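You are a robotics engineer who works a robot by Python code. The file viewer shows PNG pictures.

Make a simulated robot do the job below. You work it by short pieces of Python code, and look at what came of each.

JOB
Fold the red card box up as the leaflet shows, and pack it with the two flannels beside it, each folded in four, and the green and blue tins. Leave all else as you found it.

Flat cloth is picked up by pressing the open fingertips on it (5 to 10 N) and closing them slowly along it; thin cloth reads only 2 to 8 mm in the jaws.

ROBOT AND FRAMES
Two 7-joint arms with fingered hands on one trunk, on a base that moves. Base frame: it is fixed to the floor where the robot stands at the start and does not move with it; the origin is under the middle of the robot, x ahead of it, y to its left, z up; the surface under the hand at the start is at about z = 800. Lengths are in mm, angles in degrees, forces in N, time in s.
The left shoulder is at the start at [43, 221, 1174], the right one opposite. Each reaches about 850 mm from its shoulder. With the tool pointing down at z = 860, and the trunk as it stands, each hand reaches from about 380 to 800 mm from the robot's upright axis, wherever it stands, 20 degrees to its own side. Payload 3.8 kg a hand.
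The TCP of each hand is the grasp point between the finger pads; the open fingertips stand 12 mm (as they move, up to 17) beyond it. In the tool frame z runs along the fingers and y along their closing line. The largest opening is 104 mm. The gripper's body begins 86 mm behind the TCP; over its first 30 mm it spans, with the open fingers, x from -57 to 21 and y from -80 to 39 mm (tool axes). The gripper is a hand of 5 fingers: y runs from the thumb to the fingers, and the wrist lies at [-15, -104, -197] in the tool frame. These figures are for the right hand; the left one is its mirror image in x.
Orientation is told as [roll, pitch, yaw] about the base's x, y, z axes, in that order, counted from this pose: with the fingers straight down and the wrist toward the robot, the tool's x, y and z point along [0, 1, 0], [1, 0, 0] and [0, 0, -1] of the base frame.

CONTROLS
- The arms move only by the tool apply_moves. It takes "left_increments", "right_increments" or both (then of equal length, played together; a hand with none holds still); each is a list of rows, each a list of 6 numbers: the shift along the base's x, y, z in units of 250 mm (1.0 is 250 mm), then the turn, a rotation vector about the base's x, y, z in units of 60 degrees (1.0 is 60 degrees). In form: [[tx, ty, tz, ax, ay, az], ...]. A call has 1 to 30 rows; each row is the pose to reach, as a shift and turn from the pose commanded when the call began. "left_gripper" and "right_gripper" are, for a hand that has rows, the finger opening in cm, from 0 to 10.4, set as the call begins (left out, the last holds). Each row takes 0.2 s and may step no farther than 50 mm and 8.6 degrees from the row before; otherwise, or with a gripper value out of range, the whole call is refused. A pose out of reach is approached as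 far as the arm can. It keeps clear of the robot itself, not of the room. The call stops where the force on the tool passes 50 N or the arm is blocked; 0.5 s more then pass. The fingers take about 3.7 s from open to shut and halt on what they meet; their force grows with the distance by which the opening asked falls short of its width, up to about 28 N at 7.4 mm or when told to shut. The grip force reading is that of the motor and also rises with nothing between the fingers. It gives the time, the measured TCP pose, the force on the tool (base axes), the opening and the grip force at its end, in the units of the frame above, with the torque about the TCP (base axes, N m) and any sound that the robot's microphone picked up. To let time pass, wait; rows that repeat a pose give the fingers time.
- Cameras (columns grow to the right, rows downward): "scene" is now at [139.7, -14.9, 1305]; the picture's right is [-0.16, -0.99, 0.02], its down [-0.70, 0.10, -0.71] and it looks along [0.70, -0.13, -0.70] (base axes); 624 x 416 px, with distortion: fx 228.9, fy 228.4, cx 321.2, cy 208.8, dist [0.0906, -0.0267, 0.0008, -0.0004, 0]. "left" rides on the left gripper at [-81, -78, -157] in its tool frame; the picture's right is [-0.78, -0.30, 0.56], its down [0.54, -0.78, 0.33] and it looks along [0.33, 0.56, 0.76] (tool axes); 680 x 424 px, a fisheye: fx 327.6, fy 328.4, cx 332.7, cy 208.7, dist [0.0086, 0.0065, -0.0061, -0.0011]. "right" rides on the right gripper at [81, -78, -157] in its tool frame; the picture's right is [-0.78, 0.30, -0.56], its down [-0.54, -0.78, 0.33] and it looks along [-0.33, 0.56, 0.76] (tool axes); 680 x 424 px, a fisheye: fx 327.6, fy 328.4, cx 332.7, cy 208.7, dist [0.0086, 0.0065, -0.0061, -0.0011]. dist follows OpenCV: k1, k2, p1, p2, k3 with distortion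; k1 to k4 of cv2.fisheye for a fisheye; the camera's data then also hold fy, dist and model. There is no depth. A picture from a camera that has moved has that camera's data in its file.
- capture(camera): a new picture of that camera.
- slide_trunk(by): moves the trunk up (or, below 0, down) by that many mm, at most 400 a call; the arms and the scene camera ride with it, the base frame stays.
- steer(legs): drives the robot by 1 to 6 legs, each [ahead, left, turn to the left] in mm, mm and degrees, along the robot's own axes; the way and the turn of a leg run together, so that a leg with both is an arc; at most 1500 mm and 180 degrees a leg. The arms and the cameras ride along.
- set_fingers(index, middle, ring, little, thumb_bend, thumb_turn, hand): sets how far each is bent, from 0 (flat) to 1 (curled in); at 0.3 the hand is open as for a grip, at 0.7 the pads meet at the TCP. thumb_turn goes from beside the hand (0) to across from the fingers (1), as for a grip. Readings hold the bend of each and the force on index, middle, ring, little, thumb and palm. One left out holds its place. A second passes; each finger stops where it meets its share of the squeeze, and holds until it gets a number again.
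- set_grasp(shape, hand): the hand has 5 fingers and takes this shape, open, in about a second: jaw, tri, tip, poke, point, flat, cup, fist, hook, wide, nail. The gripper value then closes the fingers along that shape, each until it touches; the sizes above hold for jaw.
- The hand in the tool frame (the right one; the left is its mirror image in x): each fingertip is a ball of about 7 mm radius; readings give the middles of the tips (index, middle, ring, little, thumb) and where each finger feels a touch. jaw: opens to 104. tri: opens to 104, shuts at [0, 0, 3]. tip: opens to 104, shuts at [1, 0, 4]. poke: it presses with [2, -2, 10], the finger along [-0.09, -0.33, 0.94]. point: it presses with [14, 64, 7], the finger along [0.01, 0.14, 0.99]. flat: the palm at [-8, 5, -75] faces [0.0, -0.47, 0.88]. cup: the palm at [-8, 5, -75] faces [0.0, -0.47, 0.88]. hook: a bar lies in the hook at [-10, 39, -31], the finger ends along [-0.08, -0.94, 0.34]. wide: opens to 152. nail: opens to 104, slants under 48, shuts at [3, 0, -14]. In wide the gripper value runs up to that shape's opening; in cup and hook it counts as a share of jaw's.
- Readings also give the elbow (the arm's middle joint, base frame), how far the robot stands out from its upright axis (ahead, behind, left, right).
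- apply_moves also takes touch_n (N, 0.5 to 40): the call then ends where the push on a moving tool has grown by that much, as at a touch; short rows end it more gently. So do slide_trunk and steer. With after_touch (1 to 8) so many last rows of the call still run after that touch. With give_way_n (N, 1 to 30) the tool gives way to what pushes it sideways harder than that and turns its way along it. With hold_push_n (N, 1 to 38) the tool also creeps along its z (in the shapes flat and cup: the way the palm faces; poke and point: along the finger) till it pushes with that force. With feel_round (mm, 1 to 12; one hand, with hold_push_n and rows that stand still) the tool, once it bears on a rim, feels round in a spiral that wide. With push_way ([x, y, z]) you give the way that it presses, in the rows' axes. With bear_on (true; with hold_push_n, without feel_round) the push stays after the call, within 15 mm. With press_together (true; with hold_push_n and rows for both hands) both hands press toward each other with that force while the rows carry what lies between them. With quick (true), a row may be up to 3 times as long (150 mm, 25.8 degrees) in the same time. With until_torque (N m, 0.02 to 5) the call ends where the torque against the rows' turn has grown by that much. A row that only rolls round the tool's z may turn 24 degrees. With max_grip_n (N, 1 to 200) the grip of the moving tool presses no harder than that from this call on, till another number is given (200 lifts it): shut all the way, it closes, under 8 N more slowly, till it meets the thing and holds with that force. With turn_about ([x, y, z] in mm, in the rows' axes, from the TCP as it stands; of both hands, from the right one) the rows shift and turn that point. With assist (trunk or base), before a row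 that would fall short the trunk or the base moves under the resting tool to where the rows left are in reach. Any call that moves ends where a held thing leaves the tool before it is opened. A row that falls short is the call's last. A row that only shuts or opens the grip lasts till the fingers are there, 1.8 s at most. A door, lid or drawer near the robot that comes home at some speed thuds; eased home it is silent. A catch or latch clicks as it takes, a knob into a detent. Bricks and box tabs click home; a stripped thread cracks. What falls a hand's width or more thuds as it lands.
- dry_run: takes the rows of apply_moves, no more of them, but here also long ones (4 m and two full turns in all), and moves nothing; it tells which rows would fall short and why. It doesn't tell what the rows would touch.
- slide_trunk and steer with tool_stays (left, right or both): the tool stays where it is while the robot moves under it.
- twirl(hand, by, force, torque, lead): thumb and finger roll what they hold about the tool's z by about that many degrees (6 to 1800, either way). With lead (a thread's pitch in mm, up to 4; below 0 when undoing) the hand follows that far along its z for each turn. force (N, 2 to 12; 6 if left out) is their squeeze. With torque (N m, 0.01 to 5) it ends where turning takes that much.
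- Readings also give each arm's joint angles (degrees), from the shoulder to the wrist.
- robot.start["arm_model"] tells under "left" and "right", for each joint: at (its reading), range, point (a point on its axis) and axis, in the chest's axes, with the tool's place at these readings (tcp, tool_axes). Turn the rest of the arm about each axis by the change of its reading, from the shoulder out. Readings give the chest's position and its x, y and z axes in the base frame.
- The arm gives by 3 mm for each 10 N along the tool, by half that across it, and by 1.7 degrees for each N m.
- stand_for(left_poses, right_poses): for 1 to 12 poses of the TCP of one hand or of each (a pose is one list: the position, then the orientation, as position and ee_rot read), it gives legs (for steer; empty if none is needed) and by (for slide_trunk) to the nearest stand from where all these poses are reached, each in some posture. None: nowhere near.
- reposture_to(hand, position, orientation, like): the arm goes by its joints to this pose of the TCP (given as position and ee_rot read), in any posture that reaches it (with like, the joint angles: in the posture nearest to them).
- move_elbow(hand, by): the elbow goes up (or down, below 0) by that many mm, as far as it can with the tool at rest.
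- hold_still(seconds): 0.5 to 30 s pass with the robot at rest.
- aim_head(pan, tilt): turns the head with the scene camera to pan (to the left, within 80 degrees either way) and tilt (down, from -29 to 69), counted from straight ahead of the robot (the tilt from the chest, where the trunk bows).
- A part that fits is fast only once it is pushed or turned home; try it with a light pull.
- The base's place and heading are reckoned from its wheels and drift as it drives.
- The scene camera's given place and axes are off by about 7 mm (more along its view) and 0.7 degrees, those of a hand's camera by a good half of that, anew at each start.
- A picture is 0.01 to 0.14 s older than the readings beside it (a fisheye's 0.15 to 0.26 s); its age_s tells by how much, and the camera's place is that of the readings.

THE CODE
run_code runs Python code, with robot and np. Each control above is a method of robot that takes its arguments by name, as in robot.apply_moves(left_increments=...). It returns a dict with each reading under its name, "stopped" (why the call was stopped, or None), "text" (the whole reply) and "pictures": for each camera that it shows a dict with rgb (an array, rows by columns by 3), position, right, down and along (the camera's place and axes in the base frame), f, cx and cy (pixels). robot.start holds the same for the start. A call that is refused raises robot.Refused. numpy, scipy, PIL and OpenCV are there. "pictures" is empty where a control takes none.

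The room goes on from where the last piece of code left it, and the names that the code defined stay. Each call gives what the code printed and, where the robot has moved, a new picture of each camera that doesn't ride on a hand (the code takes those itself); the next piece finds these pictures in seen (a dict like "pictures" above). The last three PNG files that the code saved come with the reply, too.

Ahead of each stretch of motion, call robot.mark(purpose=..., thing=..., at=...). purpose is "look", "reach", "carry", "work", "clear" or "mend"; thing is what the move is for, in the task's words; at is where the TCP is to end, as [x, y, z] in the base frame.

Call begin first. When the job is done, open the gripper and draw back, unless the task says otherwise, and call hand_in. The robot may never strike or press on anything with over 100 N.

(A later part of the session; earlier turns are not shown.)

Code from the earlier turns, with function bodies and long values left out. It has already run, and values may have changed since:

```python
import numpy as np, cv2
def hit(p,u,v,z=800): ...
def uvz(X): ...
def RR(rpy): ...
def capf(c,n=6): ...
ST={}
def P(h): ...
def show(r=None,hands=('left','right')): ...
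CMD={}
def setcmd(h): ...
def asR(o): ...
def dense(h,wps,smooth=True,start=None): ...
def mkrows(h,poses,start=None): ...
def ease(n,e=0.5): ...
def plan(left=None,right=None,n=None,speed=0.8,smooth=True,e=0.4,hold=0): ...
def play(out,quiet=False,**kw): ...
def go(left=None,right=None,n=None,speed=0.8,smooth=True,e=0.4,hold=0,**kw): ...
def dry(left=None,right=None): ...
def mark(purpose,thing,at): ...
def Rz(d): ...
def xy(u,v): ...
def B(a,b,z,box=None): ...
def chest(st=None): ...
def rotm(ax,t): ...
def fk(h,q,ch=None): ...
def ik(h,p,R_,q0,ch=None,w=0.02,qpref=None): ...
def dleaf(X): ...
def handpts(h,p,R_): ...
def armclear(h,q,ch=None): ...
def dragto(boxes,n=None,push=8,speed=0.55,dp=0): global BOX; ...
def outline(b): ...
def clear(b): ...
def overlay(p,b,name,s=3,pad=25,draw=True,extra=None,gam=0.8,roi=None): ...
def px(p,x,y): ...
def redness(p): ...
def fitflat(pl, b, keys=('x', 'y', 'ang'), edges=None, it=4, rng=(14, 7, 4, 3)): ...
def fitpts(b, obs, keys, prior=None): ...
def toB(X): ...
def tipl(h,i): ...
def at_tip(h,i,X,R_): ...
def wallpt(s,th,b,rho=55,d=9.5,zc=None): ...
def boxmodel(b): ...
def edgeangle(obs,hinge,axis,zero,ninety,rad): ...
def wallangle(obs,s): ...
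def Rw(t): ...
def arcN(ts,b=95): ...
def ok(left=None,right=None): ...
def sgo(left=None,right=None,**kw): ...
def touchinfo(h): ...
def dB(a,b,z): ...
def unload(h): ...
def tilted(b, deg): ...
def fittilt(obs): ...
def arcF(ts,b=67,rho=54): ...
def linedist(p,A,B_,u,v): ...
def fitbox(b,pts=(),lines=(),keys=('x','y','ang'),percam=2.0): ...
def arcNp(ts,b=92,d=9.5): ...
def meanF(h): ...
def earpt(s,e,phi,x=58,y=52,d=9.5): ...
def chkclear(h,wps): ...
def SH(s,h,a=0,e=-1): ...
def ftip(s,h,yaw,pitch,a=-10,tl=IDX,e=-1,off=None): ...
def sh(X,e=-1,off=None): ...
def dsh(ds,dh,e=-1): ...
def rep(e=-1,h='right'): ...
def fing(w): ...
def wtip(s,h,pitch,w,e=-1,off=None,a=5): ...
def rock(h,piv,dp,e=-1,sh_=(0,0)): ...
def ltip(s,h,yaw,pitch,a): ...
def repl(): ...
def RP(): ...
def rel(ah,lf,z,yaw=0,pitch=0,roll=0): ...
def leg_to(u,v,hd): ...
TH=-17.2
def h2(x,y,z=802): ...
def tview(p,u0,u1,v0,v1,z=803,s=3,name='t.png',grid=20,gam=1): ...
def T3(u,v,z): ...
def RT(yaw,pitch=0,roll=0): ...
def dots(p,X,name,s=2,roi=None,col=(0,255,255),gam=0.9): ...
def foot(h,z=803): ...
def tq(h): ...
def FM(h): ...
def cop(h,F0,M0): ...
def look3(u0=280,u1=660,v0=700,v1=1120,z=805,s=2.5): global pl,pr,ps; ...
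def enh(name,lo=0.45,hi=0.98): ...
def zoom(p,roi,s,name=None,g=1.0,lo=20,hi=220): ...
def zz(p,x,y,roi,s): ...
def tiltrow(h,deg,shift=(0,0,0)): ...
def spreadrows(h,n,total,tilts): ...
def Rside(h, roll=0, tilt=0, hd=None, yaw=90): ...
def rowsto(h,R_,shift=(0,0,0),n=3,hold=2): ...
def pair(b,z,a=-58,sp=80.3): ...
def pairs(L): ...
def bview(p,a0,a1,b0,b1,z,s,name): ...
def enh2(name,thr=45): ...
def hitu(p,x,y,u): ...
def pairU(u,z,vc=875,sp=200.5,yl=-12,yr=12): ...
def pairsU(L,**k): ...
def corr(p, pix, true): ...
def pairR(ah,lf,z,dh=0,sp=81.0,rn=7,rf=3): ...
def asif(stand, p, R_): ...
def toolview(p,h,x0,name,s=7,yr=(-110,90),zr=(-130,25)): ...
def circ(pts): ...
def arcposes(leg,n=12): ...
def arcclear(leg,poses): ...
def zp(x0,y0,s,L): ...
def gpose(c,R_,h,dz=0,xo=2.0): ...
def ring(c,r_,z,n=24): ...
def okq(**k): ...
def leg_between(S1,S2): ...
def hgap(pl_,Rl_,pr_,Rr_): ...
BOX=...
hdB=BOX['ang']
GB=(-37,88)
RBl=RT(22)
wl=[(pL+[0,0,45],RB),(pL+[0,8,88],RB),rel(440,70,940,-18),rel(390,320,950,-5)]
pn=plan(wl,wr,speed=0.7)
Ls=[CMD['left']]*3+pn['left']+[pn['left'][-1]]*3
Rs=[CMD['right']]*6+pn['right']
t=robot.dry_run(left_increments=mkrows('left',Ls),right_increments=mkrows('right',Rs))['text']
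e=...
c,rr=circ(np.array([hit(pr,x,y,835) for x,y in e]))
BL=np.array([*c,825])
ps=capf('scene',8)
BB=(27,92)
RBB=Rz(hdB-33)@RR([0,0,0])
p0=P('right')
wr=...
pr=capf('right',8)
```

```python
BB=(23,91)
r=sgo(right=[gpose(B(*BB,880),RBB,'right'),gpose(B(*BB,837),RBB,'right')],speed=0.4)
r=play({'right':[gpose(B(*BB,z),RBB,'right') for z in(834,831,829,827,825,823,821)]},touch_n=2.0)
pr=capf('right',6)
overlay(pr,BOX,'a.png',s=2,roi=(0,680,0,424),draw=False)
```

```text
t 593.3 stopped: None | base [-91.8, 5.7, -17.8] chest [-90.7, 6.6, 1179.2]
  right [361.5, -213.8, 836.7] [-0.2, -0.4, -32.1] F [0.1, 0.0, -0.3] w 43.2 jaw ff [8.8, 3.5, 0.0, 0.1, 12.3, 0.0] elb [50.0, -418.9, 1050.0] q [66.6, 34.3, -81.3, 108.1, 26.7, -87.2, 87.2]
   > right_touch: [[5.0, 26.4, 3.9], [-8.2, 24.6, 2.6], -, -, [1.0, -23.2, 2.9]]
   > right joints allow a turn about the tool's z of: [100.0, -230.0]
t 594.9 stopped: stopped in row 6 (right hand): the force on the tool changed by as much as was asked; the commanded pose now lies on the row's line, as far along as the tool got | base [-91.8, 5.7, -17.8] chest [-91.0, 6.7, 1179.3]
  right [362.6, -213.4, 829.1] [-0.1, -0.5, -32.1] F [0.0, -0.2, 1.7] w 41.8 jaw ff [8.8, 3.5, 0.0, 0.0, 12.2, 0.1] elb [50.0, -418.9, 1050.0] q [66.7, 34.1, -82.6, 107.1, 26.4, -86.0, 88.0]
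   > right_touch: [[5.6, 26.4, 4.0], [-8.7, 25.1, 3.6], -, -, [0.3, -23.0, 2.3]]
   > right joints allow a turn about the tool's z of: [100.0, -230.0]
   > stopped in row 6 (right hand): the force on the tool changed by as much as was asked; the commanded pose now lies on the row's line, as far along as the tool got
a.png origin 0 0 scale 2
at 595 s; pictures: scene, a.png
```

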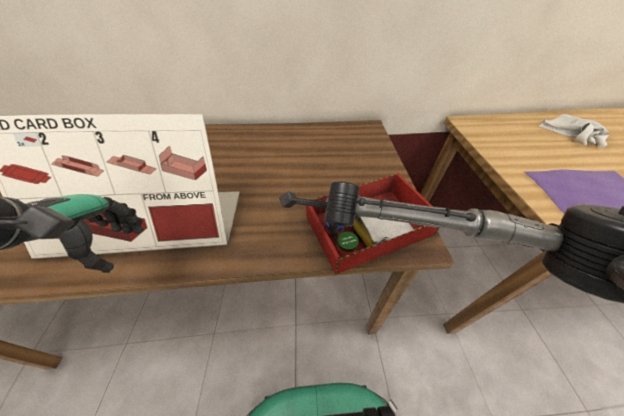

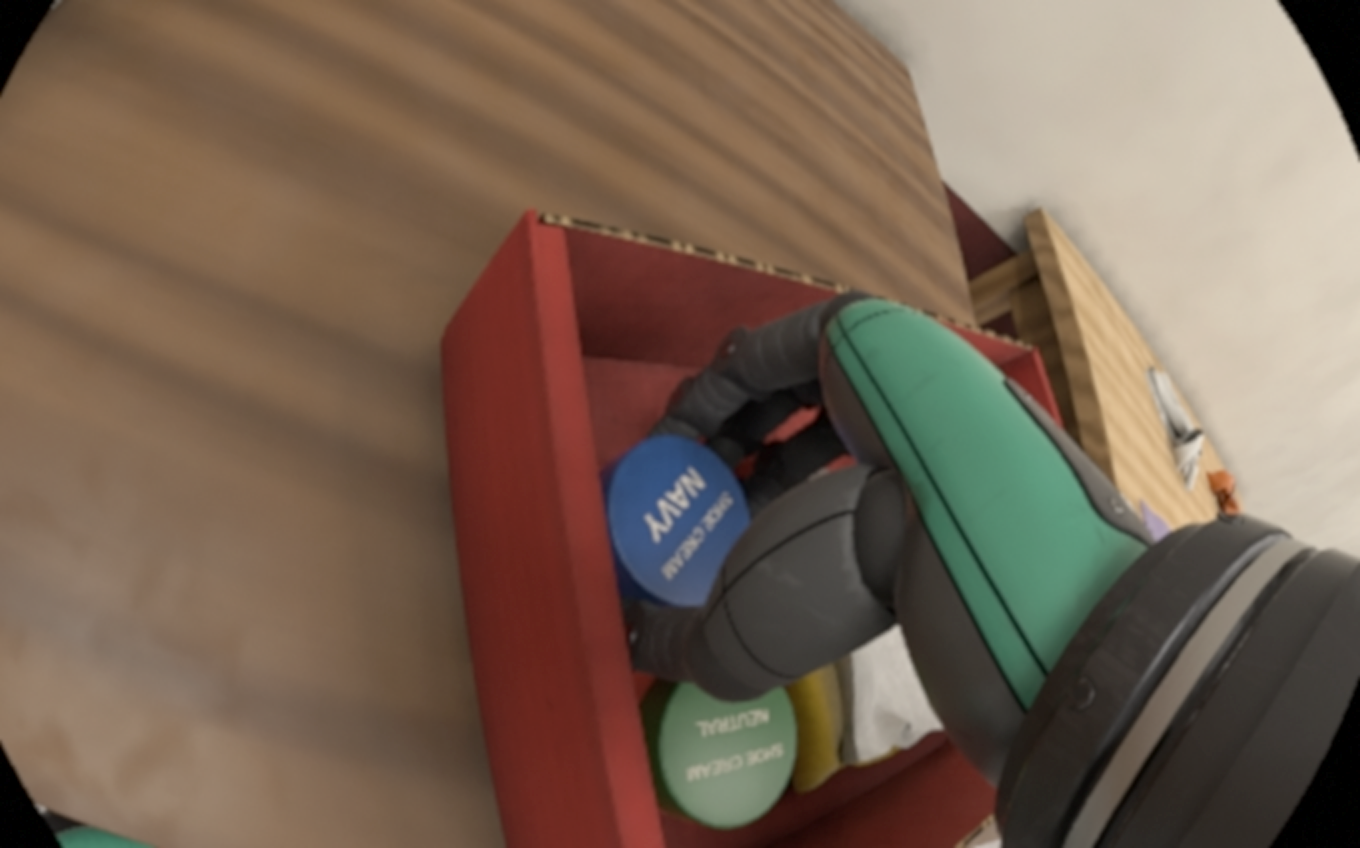

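```python
p0=P('right'); TRe=rel(420,-300,975,15)
mark('clear','blue tin',TRe[0])
pn=plan(None,[(p0+[0,0,40],RBB),(p0+[0,-4,82],RBB),(B(-5,30,945),Rz(hdB-20)@RR([0,0,0]))],speed=0.6)
assert ok(right=pn['right'])
r=play({'right':[CMD['right']]*3+pn['right']},right_gripper=5.9)
pr=capf('right',12); ps=capf('scene',8)
overlay(pr,BOX,'a.png',s=2,roi=(0,680,0,424),draw=False)
bview(pr,-110,110,-160,160,818,4,'b.png')
```

```text
t 598.0 stopped: None | base [-91.8, 5.7, -17.8] chest [-90.9, 6.8, 1179.5]
  right [332.3, -277.1, 944.7] [0.2, -0.1, -18.9] F [0.0, 0.1, -0.2] w 58.7 jaw ff [0.1, 0.0, 0.1, 0.1, 0.0, 0.0] elb [-13.2, -480.0, 1105.0] q [72.8, 53.2, -70.6, 122.0, 44.4, -82.2, 66.8]
   > right joints allow a turn about the tool's z of: [110.0, -220.0]
a.png origin 0 0 scale 2
at 598 s; pictures: scene, a.png, b.png
```

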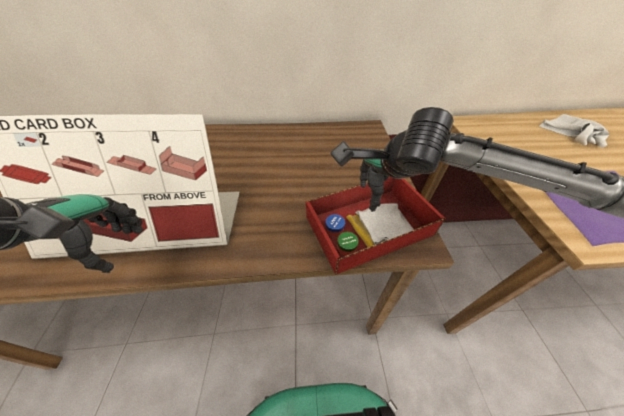

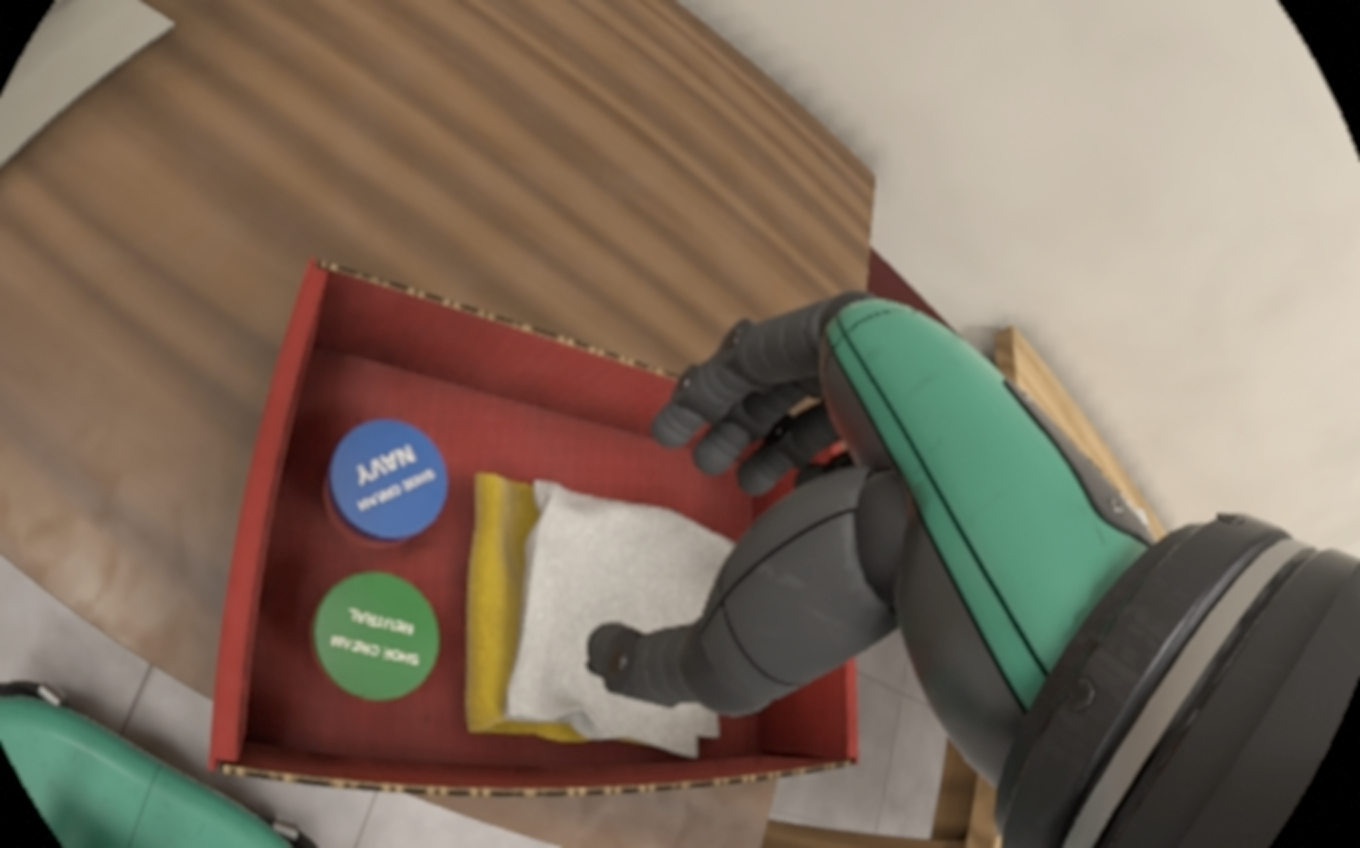

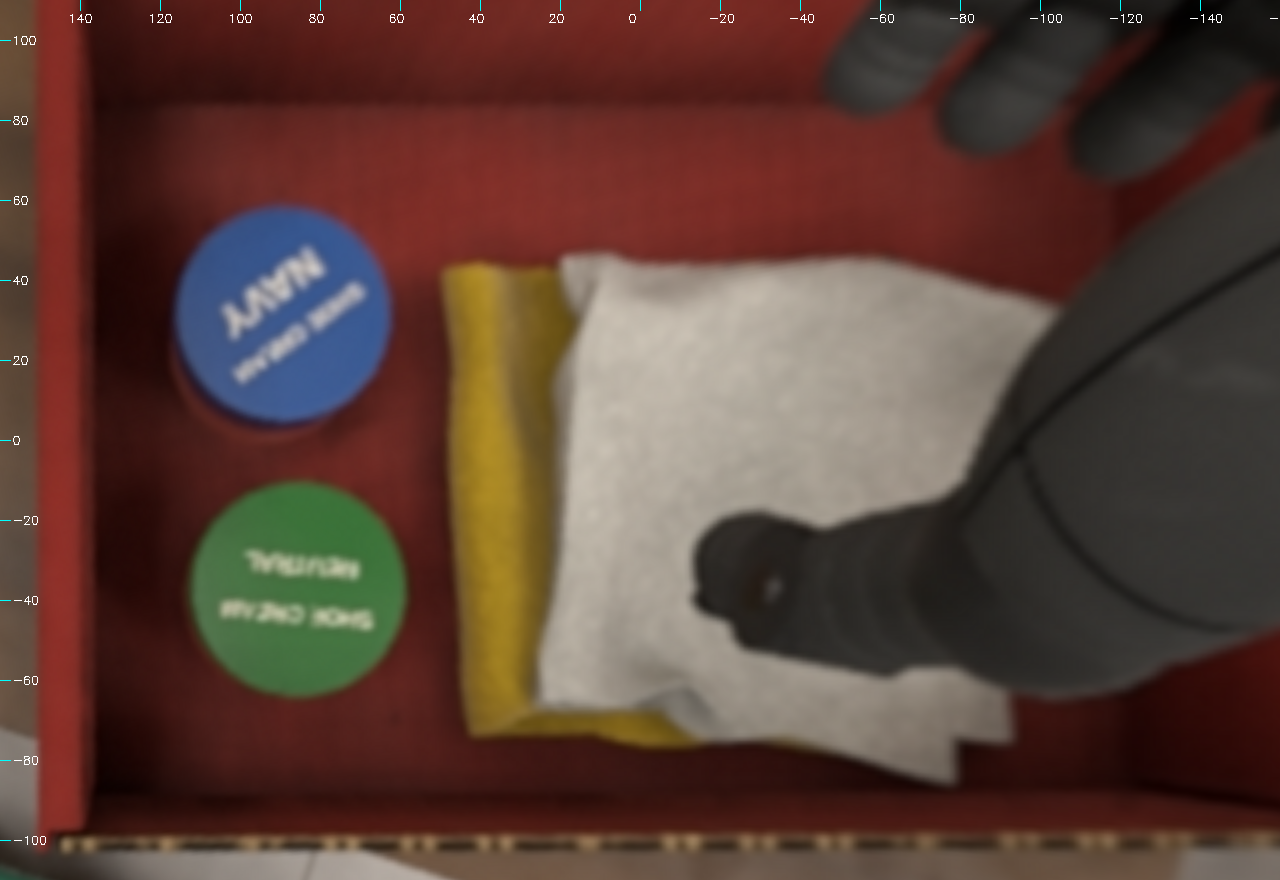

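```python
TRe=rel(410,-340,1000,10)
wr=[TRe]; assert ok(right=wr)
pn=plan(None,wr,speed=0.7)
mark('clear','red card box',TRe[0])
r=play({'left':[CMD['left']]*len(pn['right']),'right':pn['right']},left_gripper=8.5,right_gripper=8.5)
pr=capf('right',12); ps=capf('scene',12); pl=capf('left',6)
overlay(ps,BOX,'a.png',s=7,roi=(290,460,165,285),draw=False)
overlay(pr,BOX,'b.png',s=2,roi=(0,680,0,424),draw=False)
overlay(pl,BOX,'c.png',s=2,roi=(0,680,0,424),draw=False)
print('leaf',uvz(hit(ps,239,191,804)),uvz(hit(ps,226.6,244.3,804)))
```

```text
t 600.0 stopped: None | base [-91.8, 5.7, -17.8] chest [-90.7, 6.7, 1179.1]
  left [377.6, 191.7, 950.1] [0.0, 0.0, -22.7] F [0.4, 0.8, -0.3] w 86.0 jaw ff [0.0, 0.0, 0.1, 0.0, 0.0, 0.0] elb [75.8, 489.0, 1218.0] q [57.7, 104.9, -60.4, 138.6, 65.0, -47.8, 43.5]
  right [193.3, -443.5, 1000.4] [0.1, 0.0, -8.0] F [-0.1, 0.2, 0.1] w 85.5 jaw ff [0.0, 0.0, 0.0, 0.0, 0.0, 0.1] elb [-239.9, -483.9, 1201.0] q [73.7, 102.5, -64.9, 131.5, 81.0, -54.5, 24.8]
   > left joints allow a turn about the tool's z of: [210.0, -70.0]
   > right joints allow a turn about the tool's z of: [80.0, -190.0]
a.png origin 290 165 scale 7
b.png origin 0 0 scale 2
c.png origin 0 0 scale 2
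leaf [580.9 175.2 804. ] [387.7 178.3 804. ]
at 600 s; pictures: scene, a.png, b.png, c.png
```

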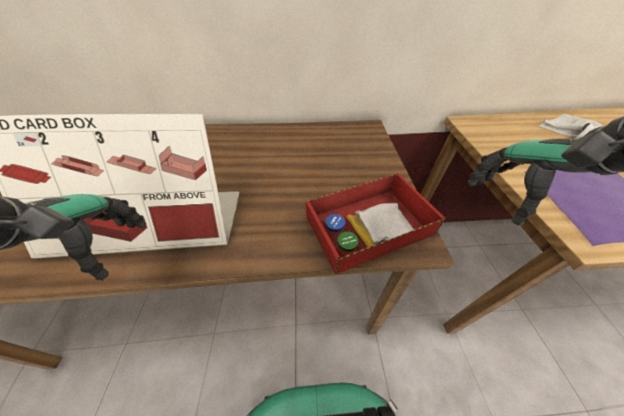

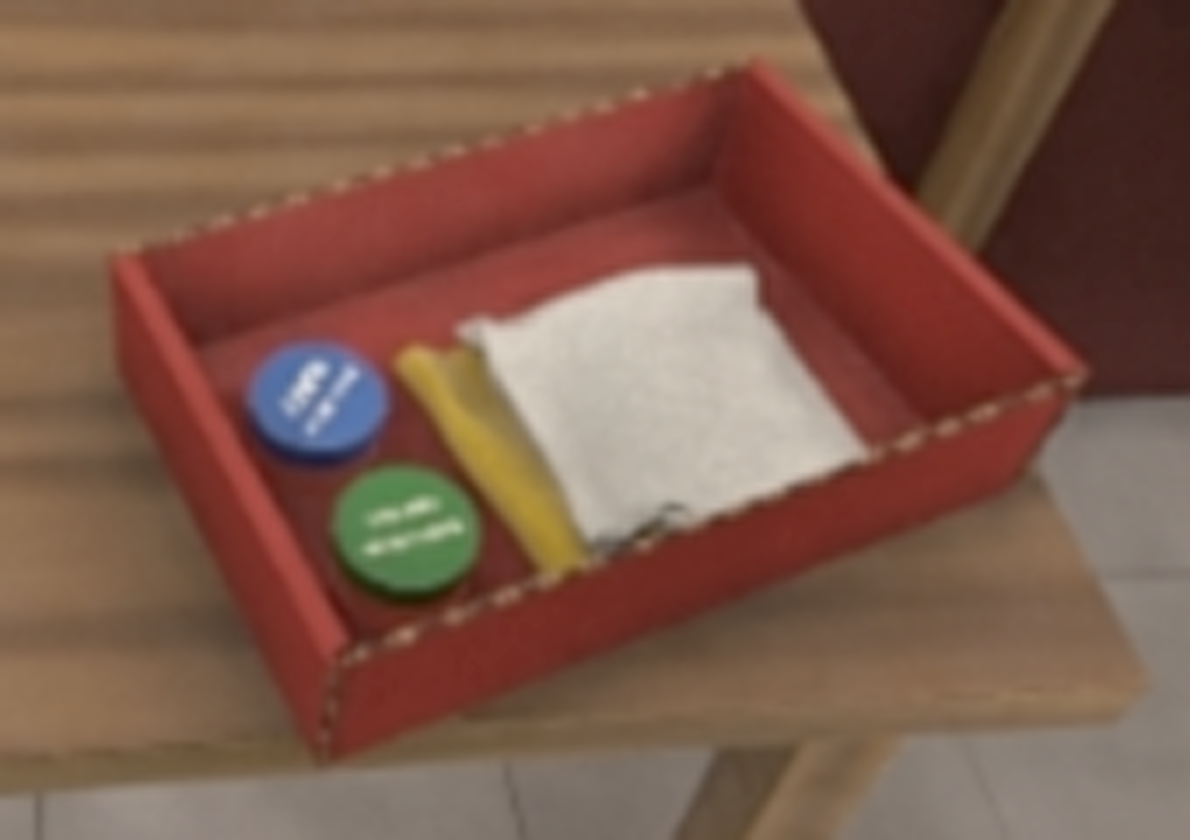

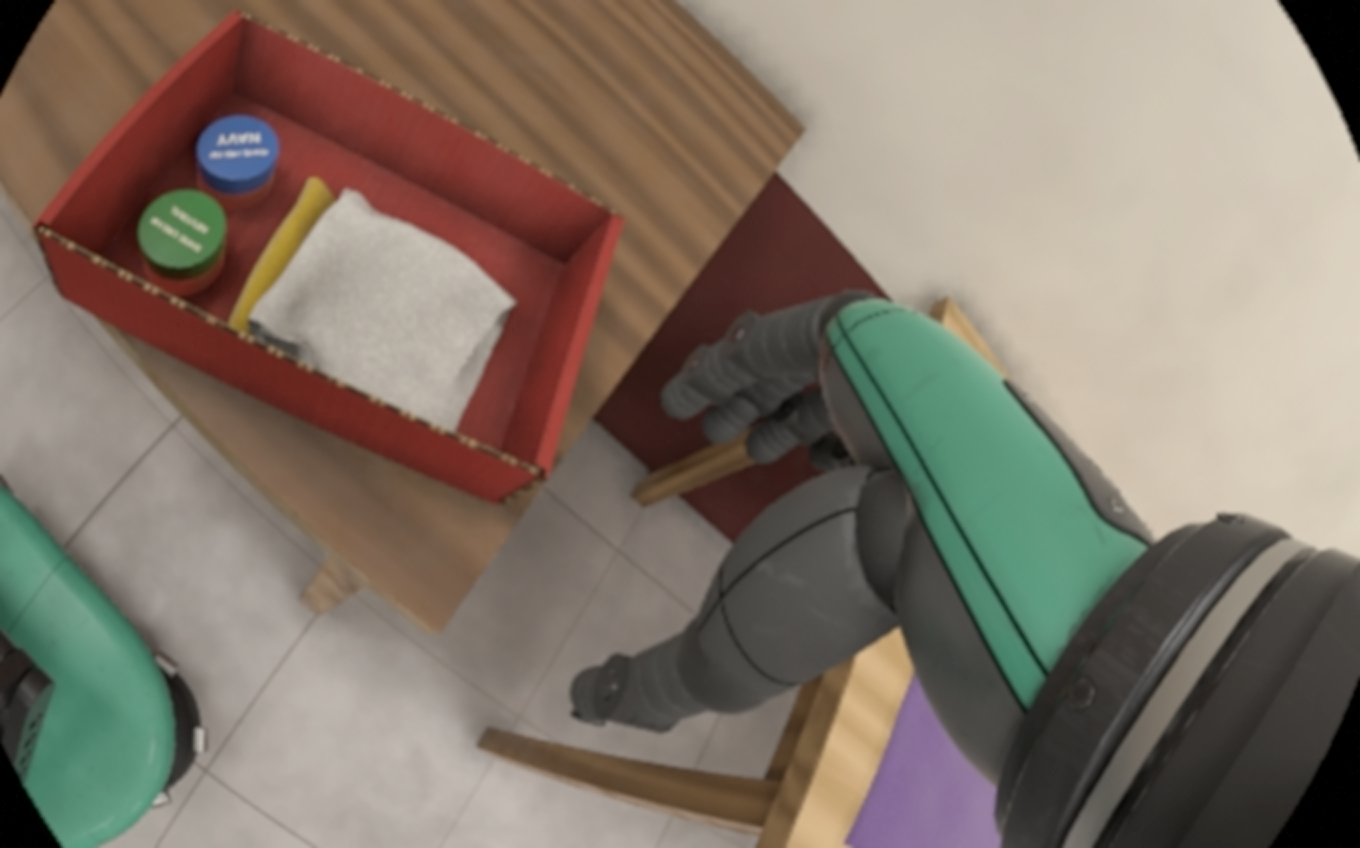

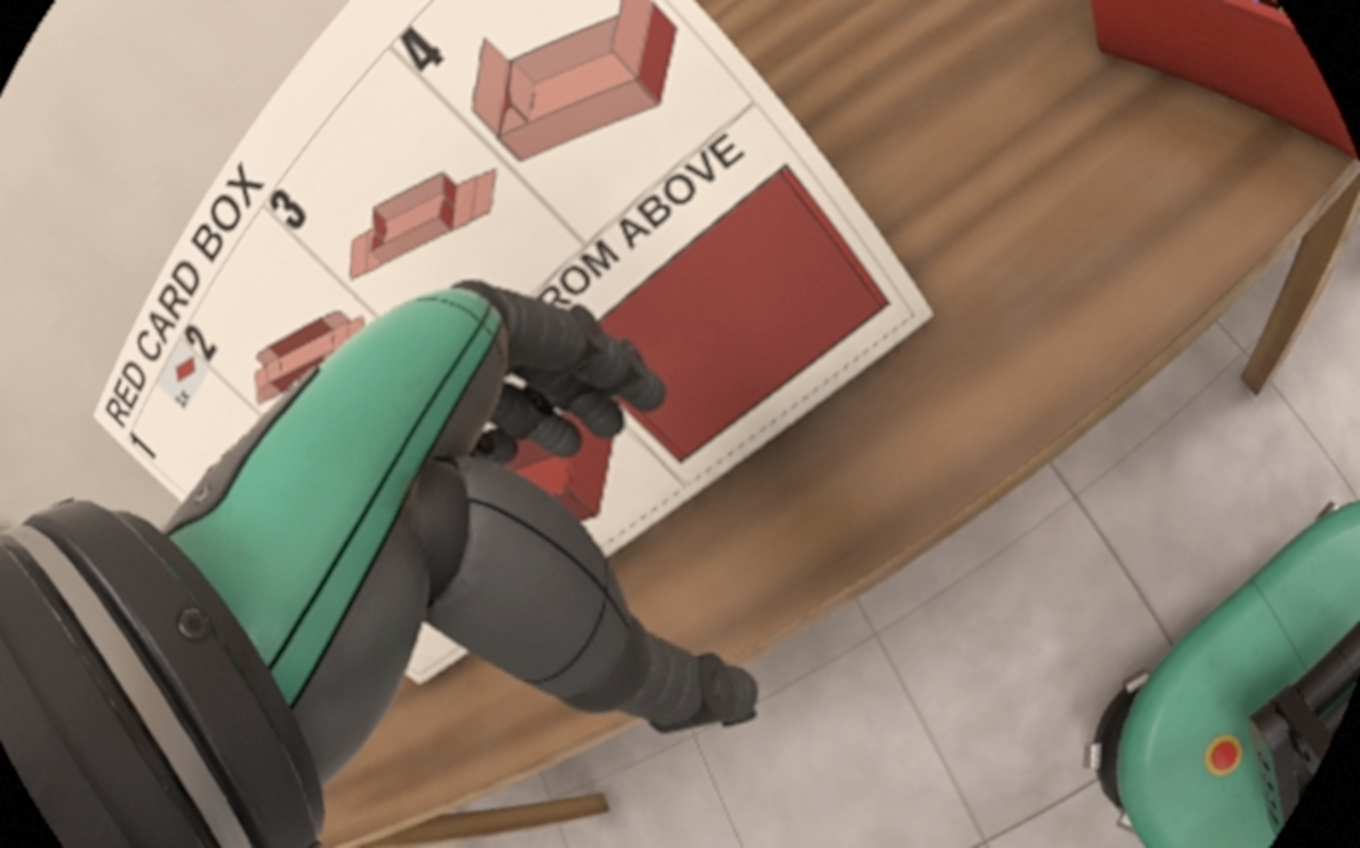

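Request:
hand_in()

```text
Handed in.
```

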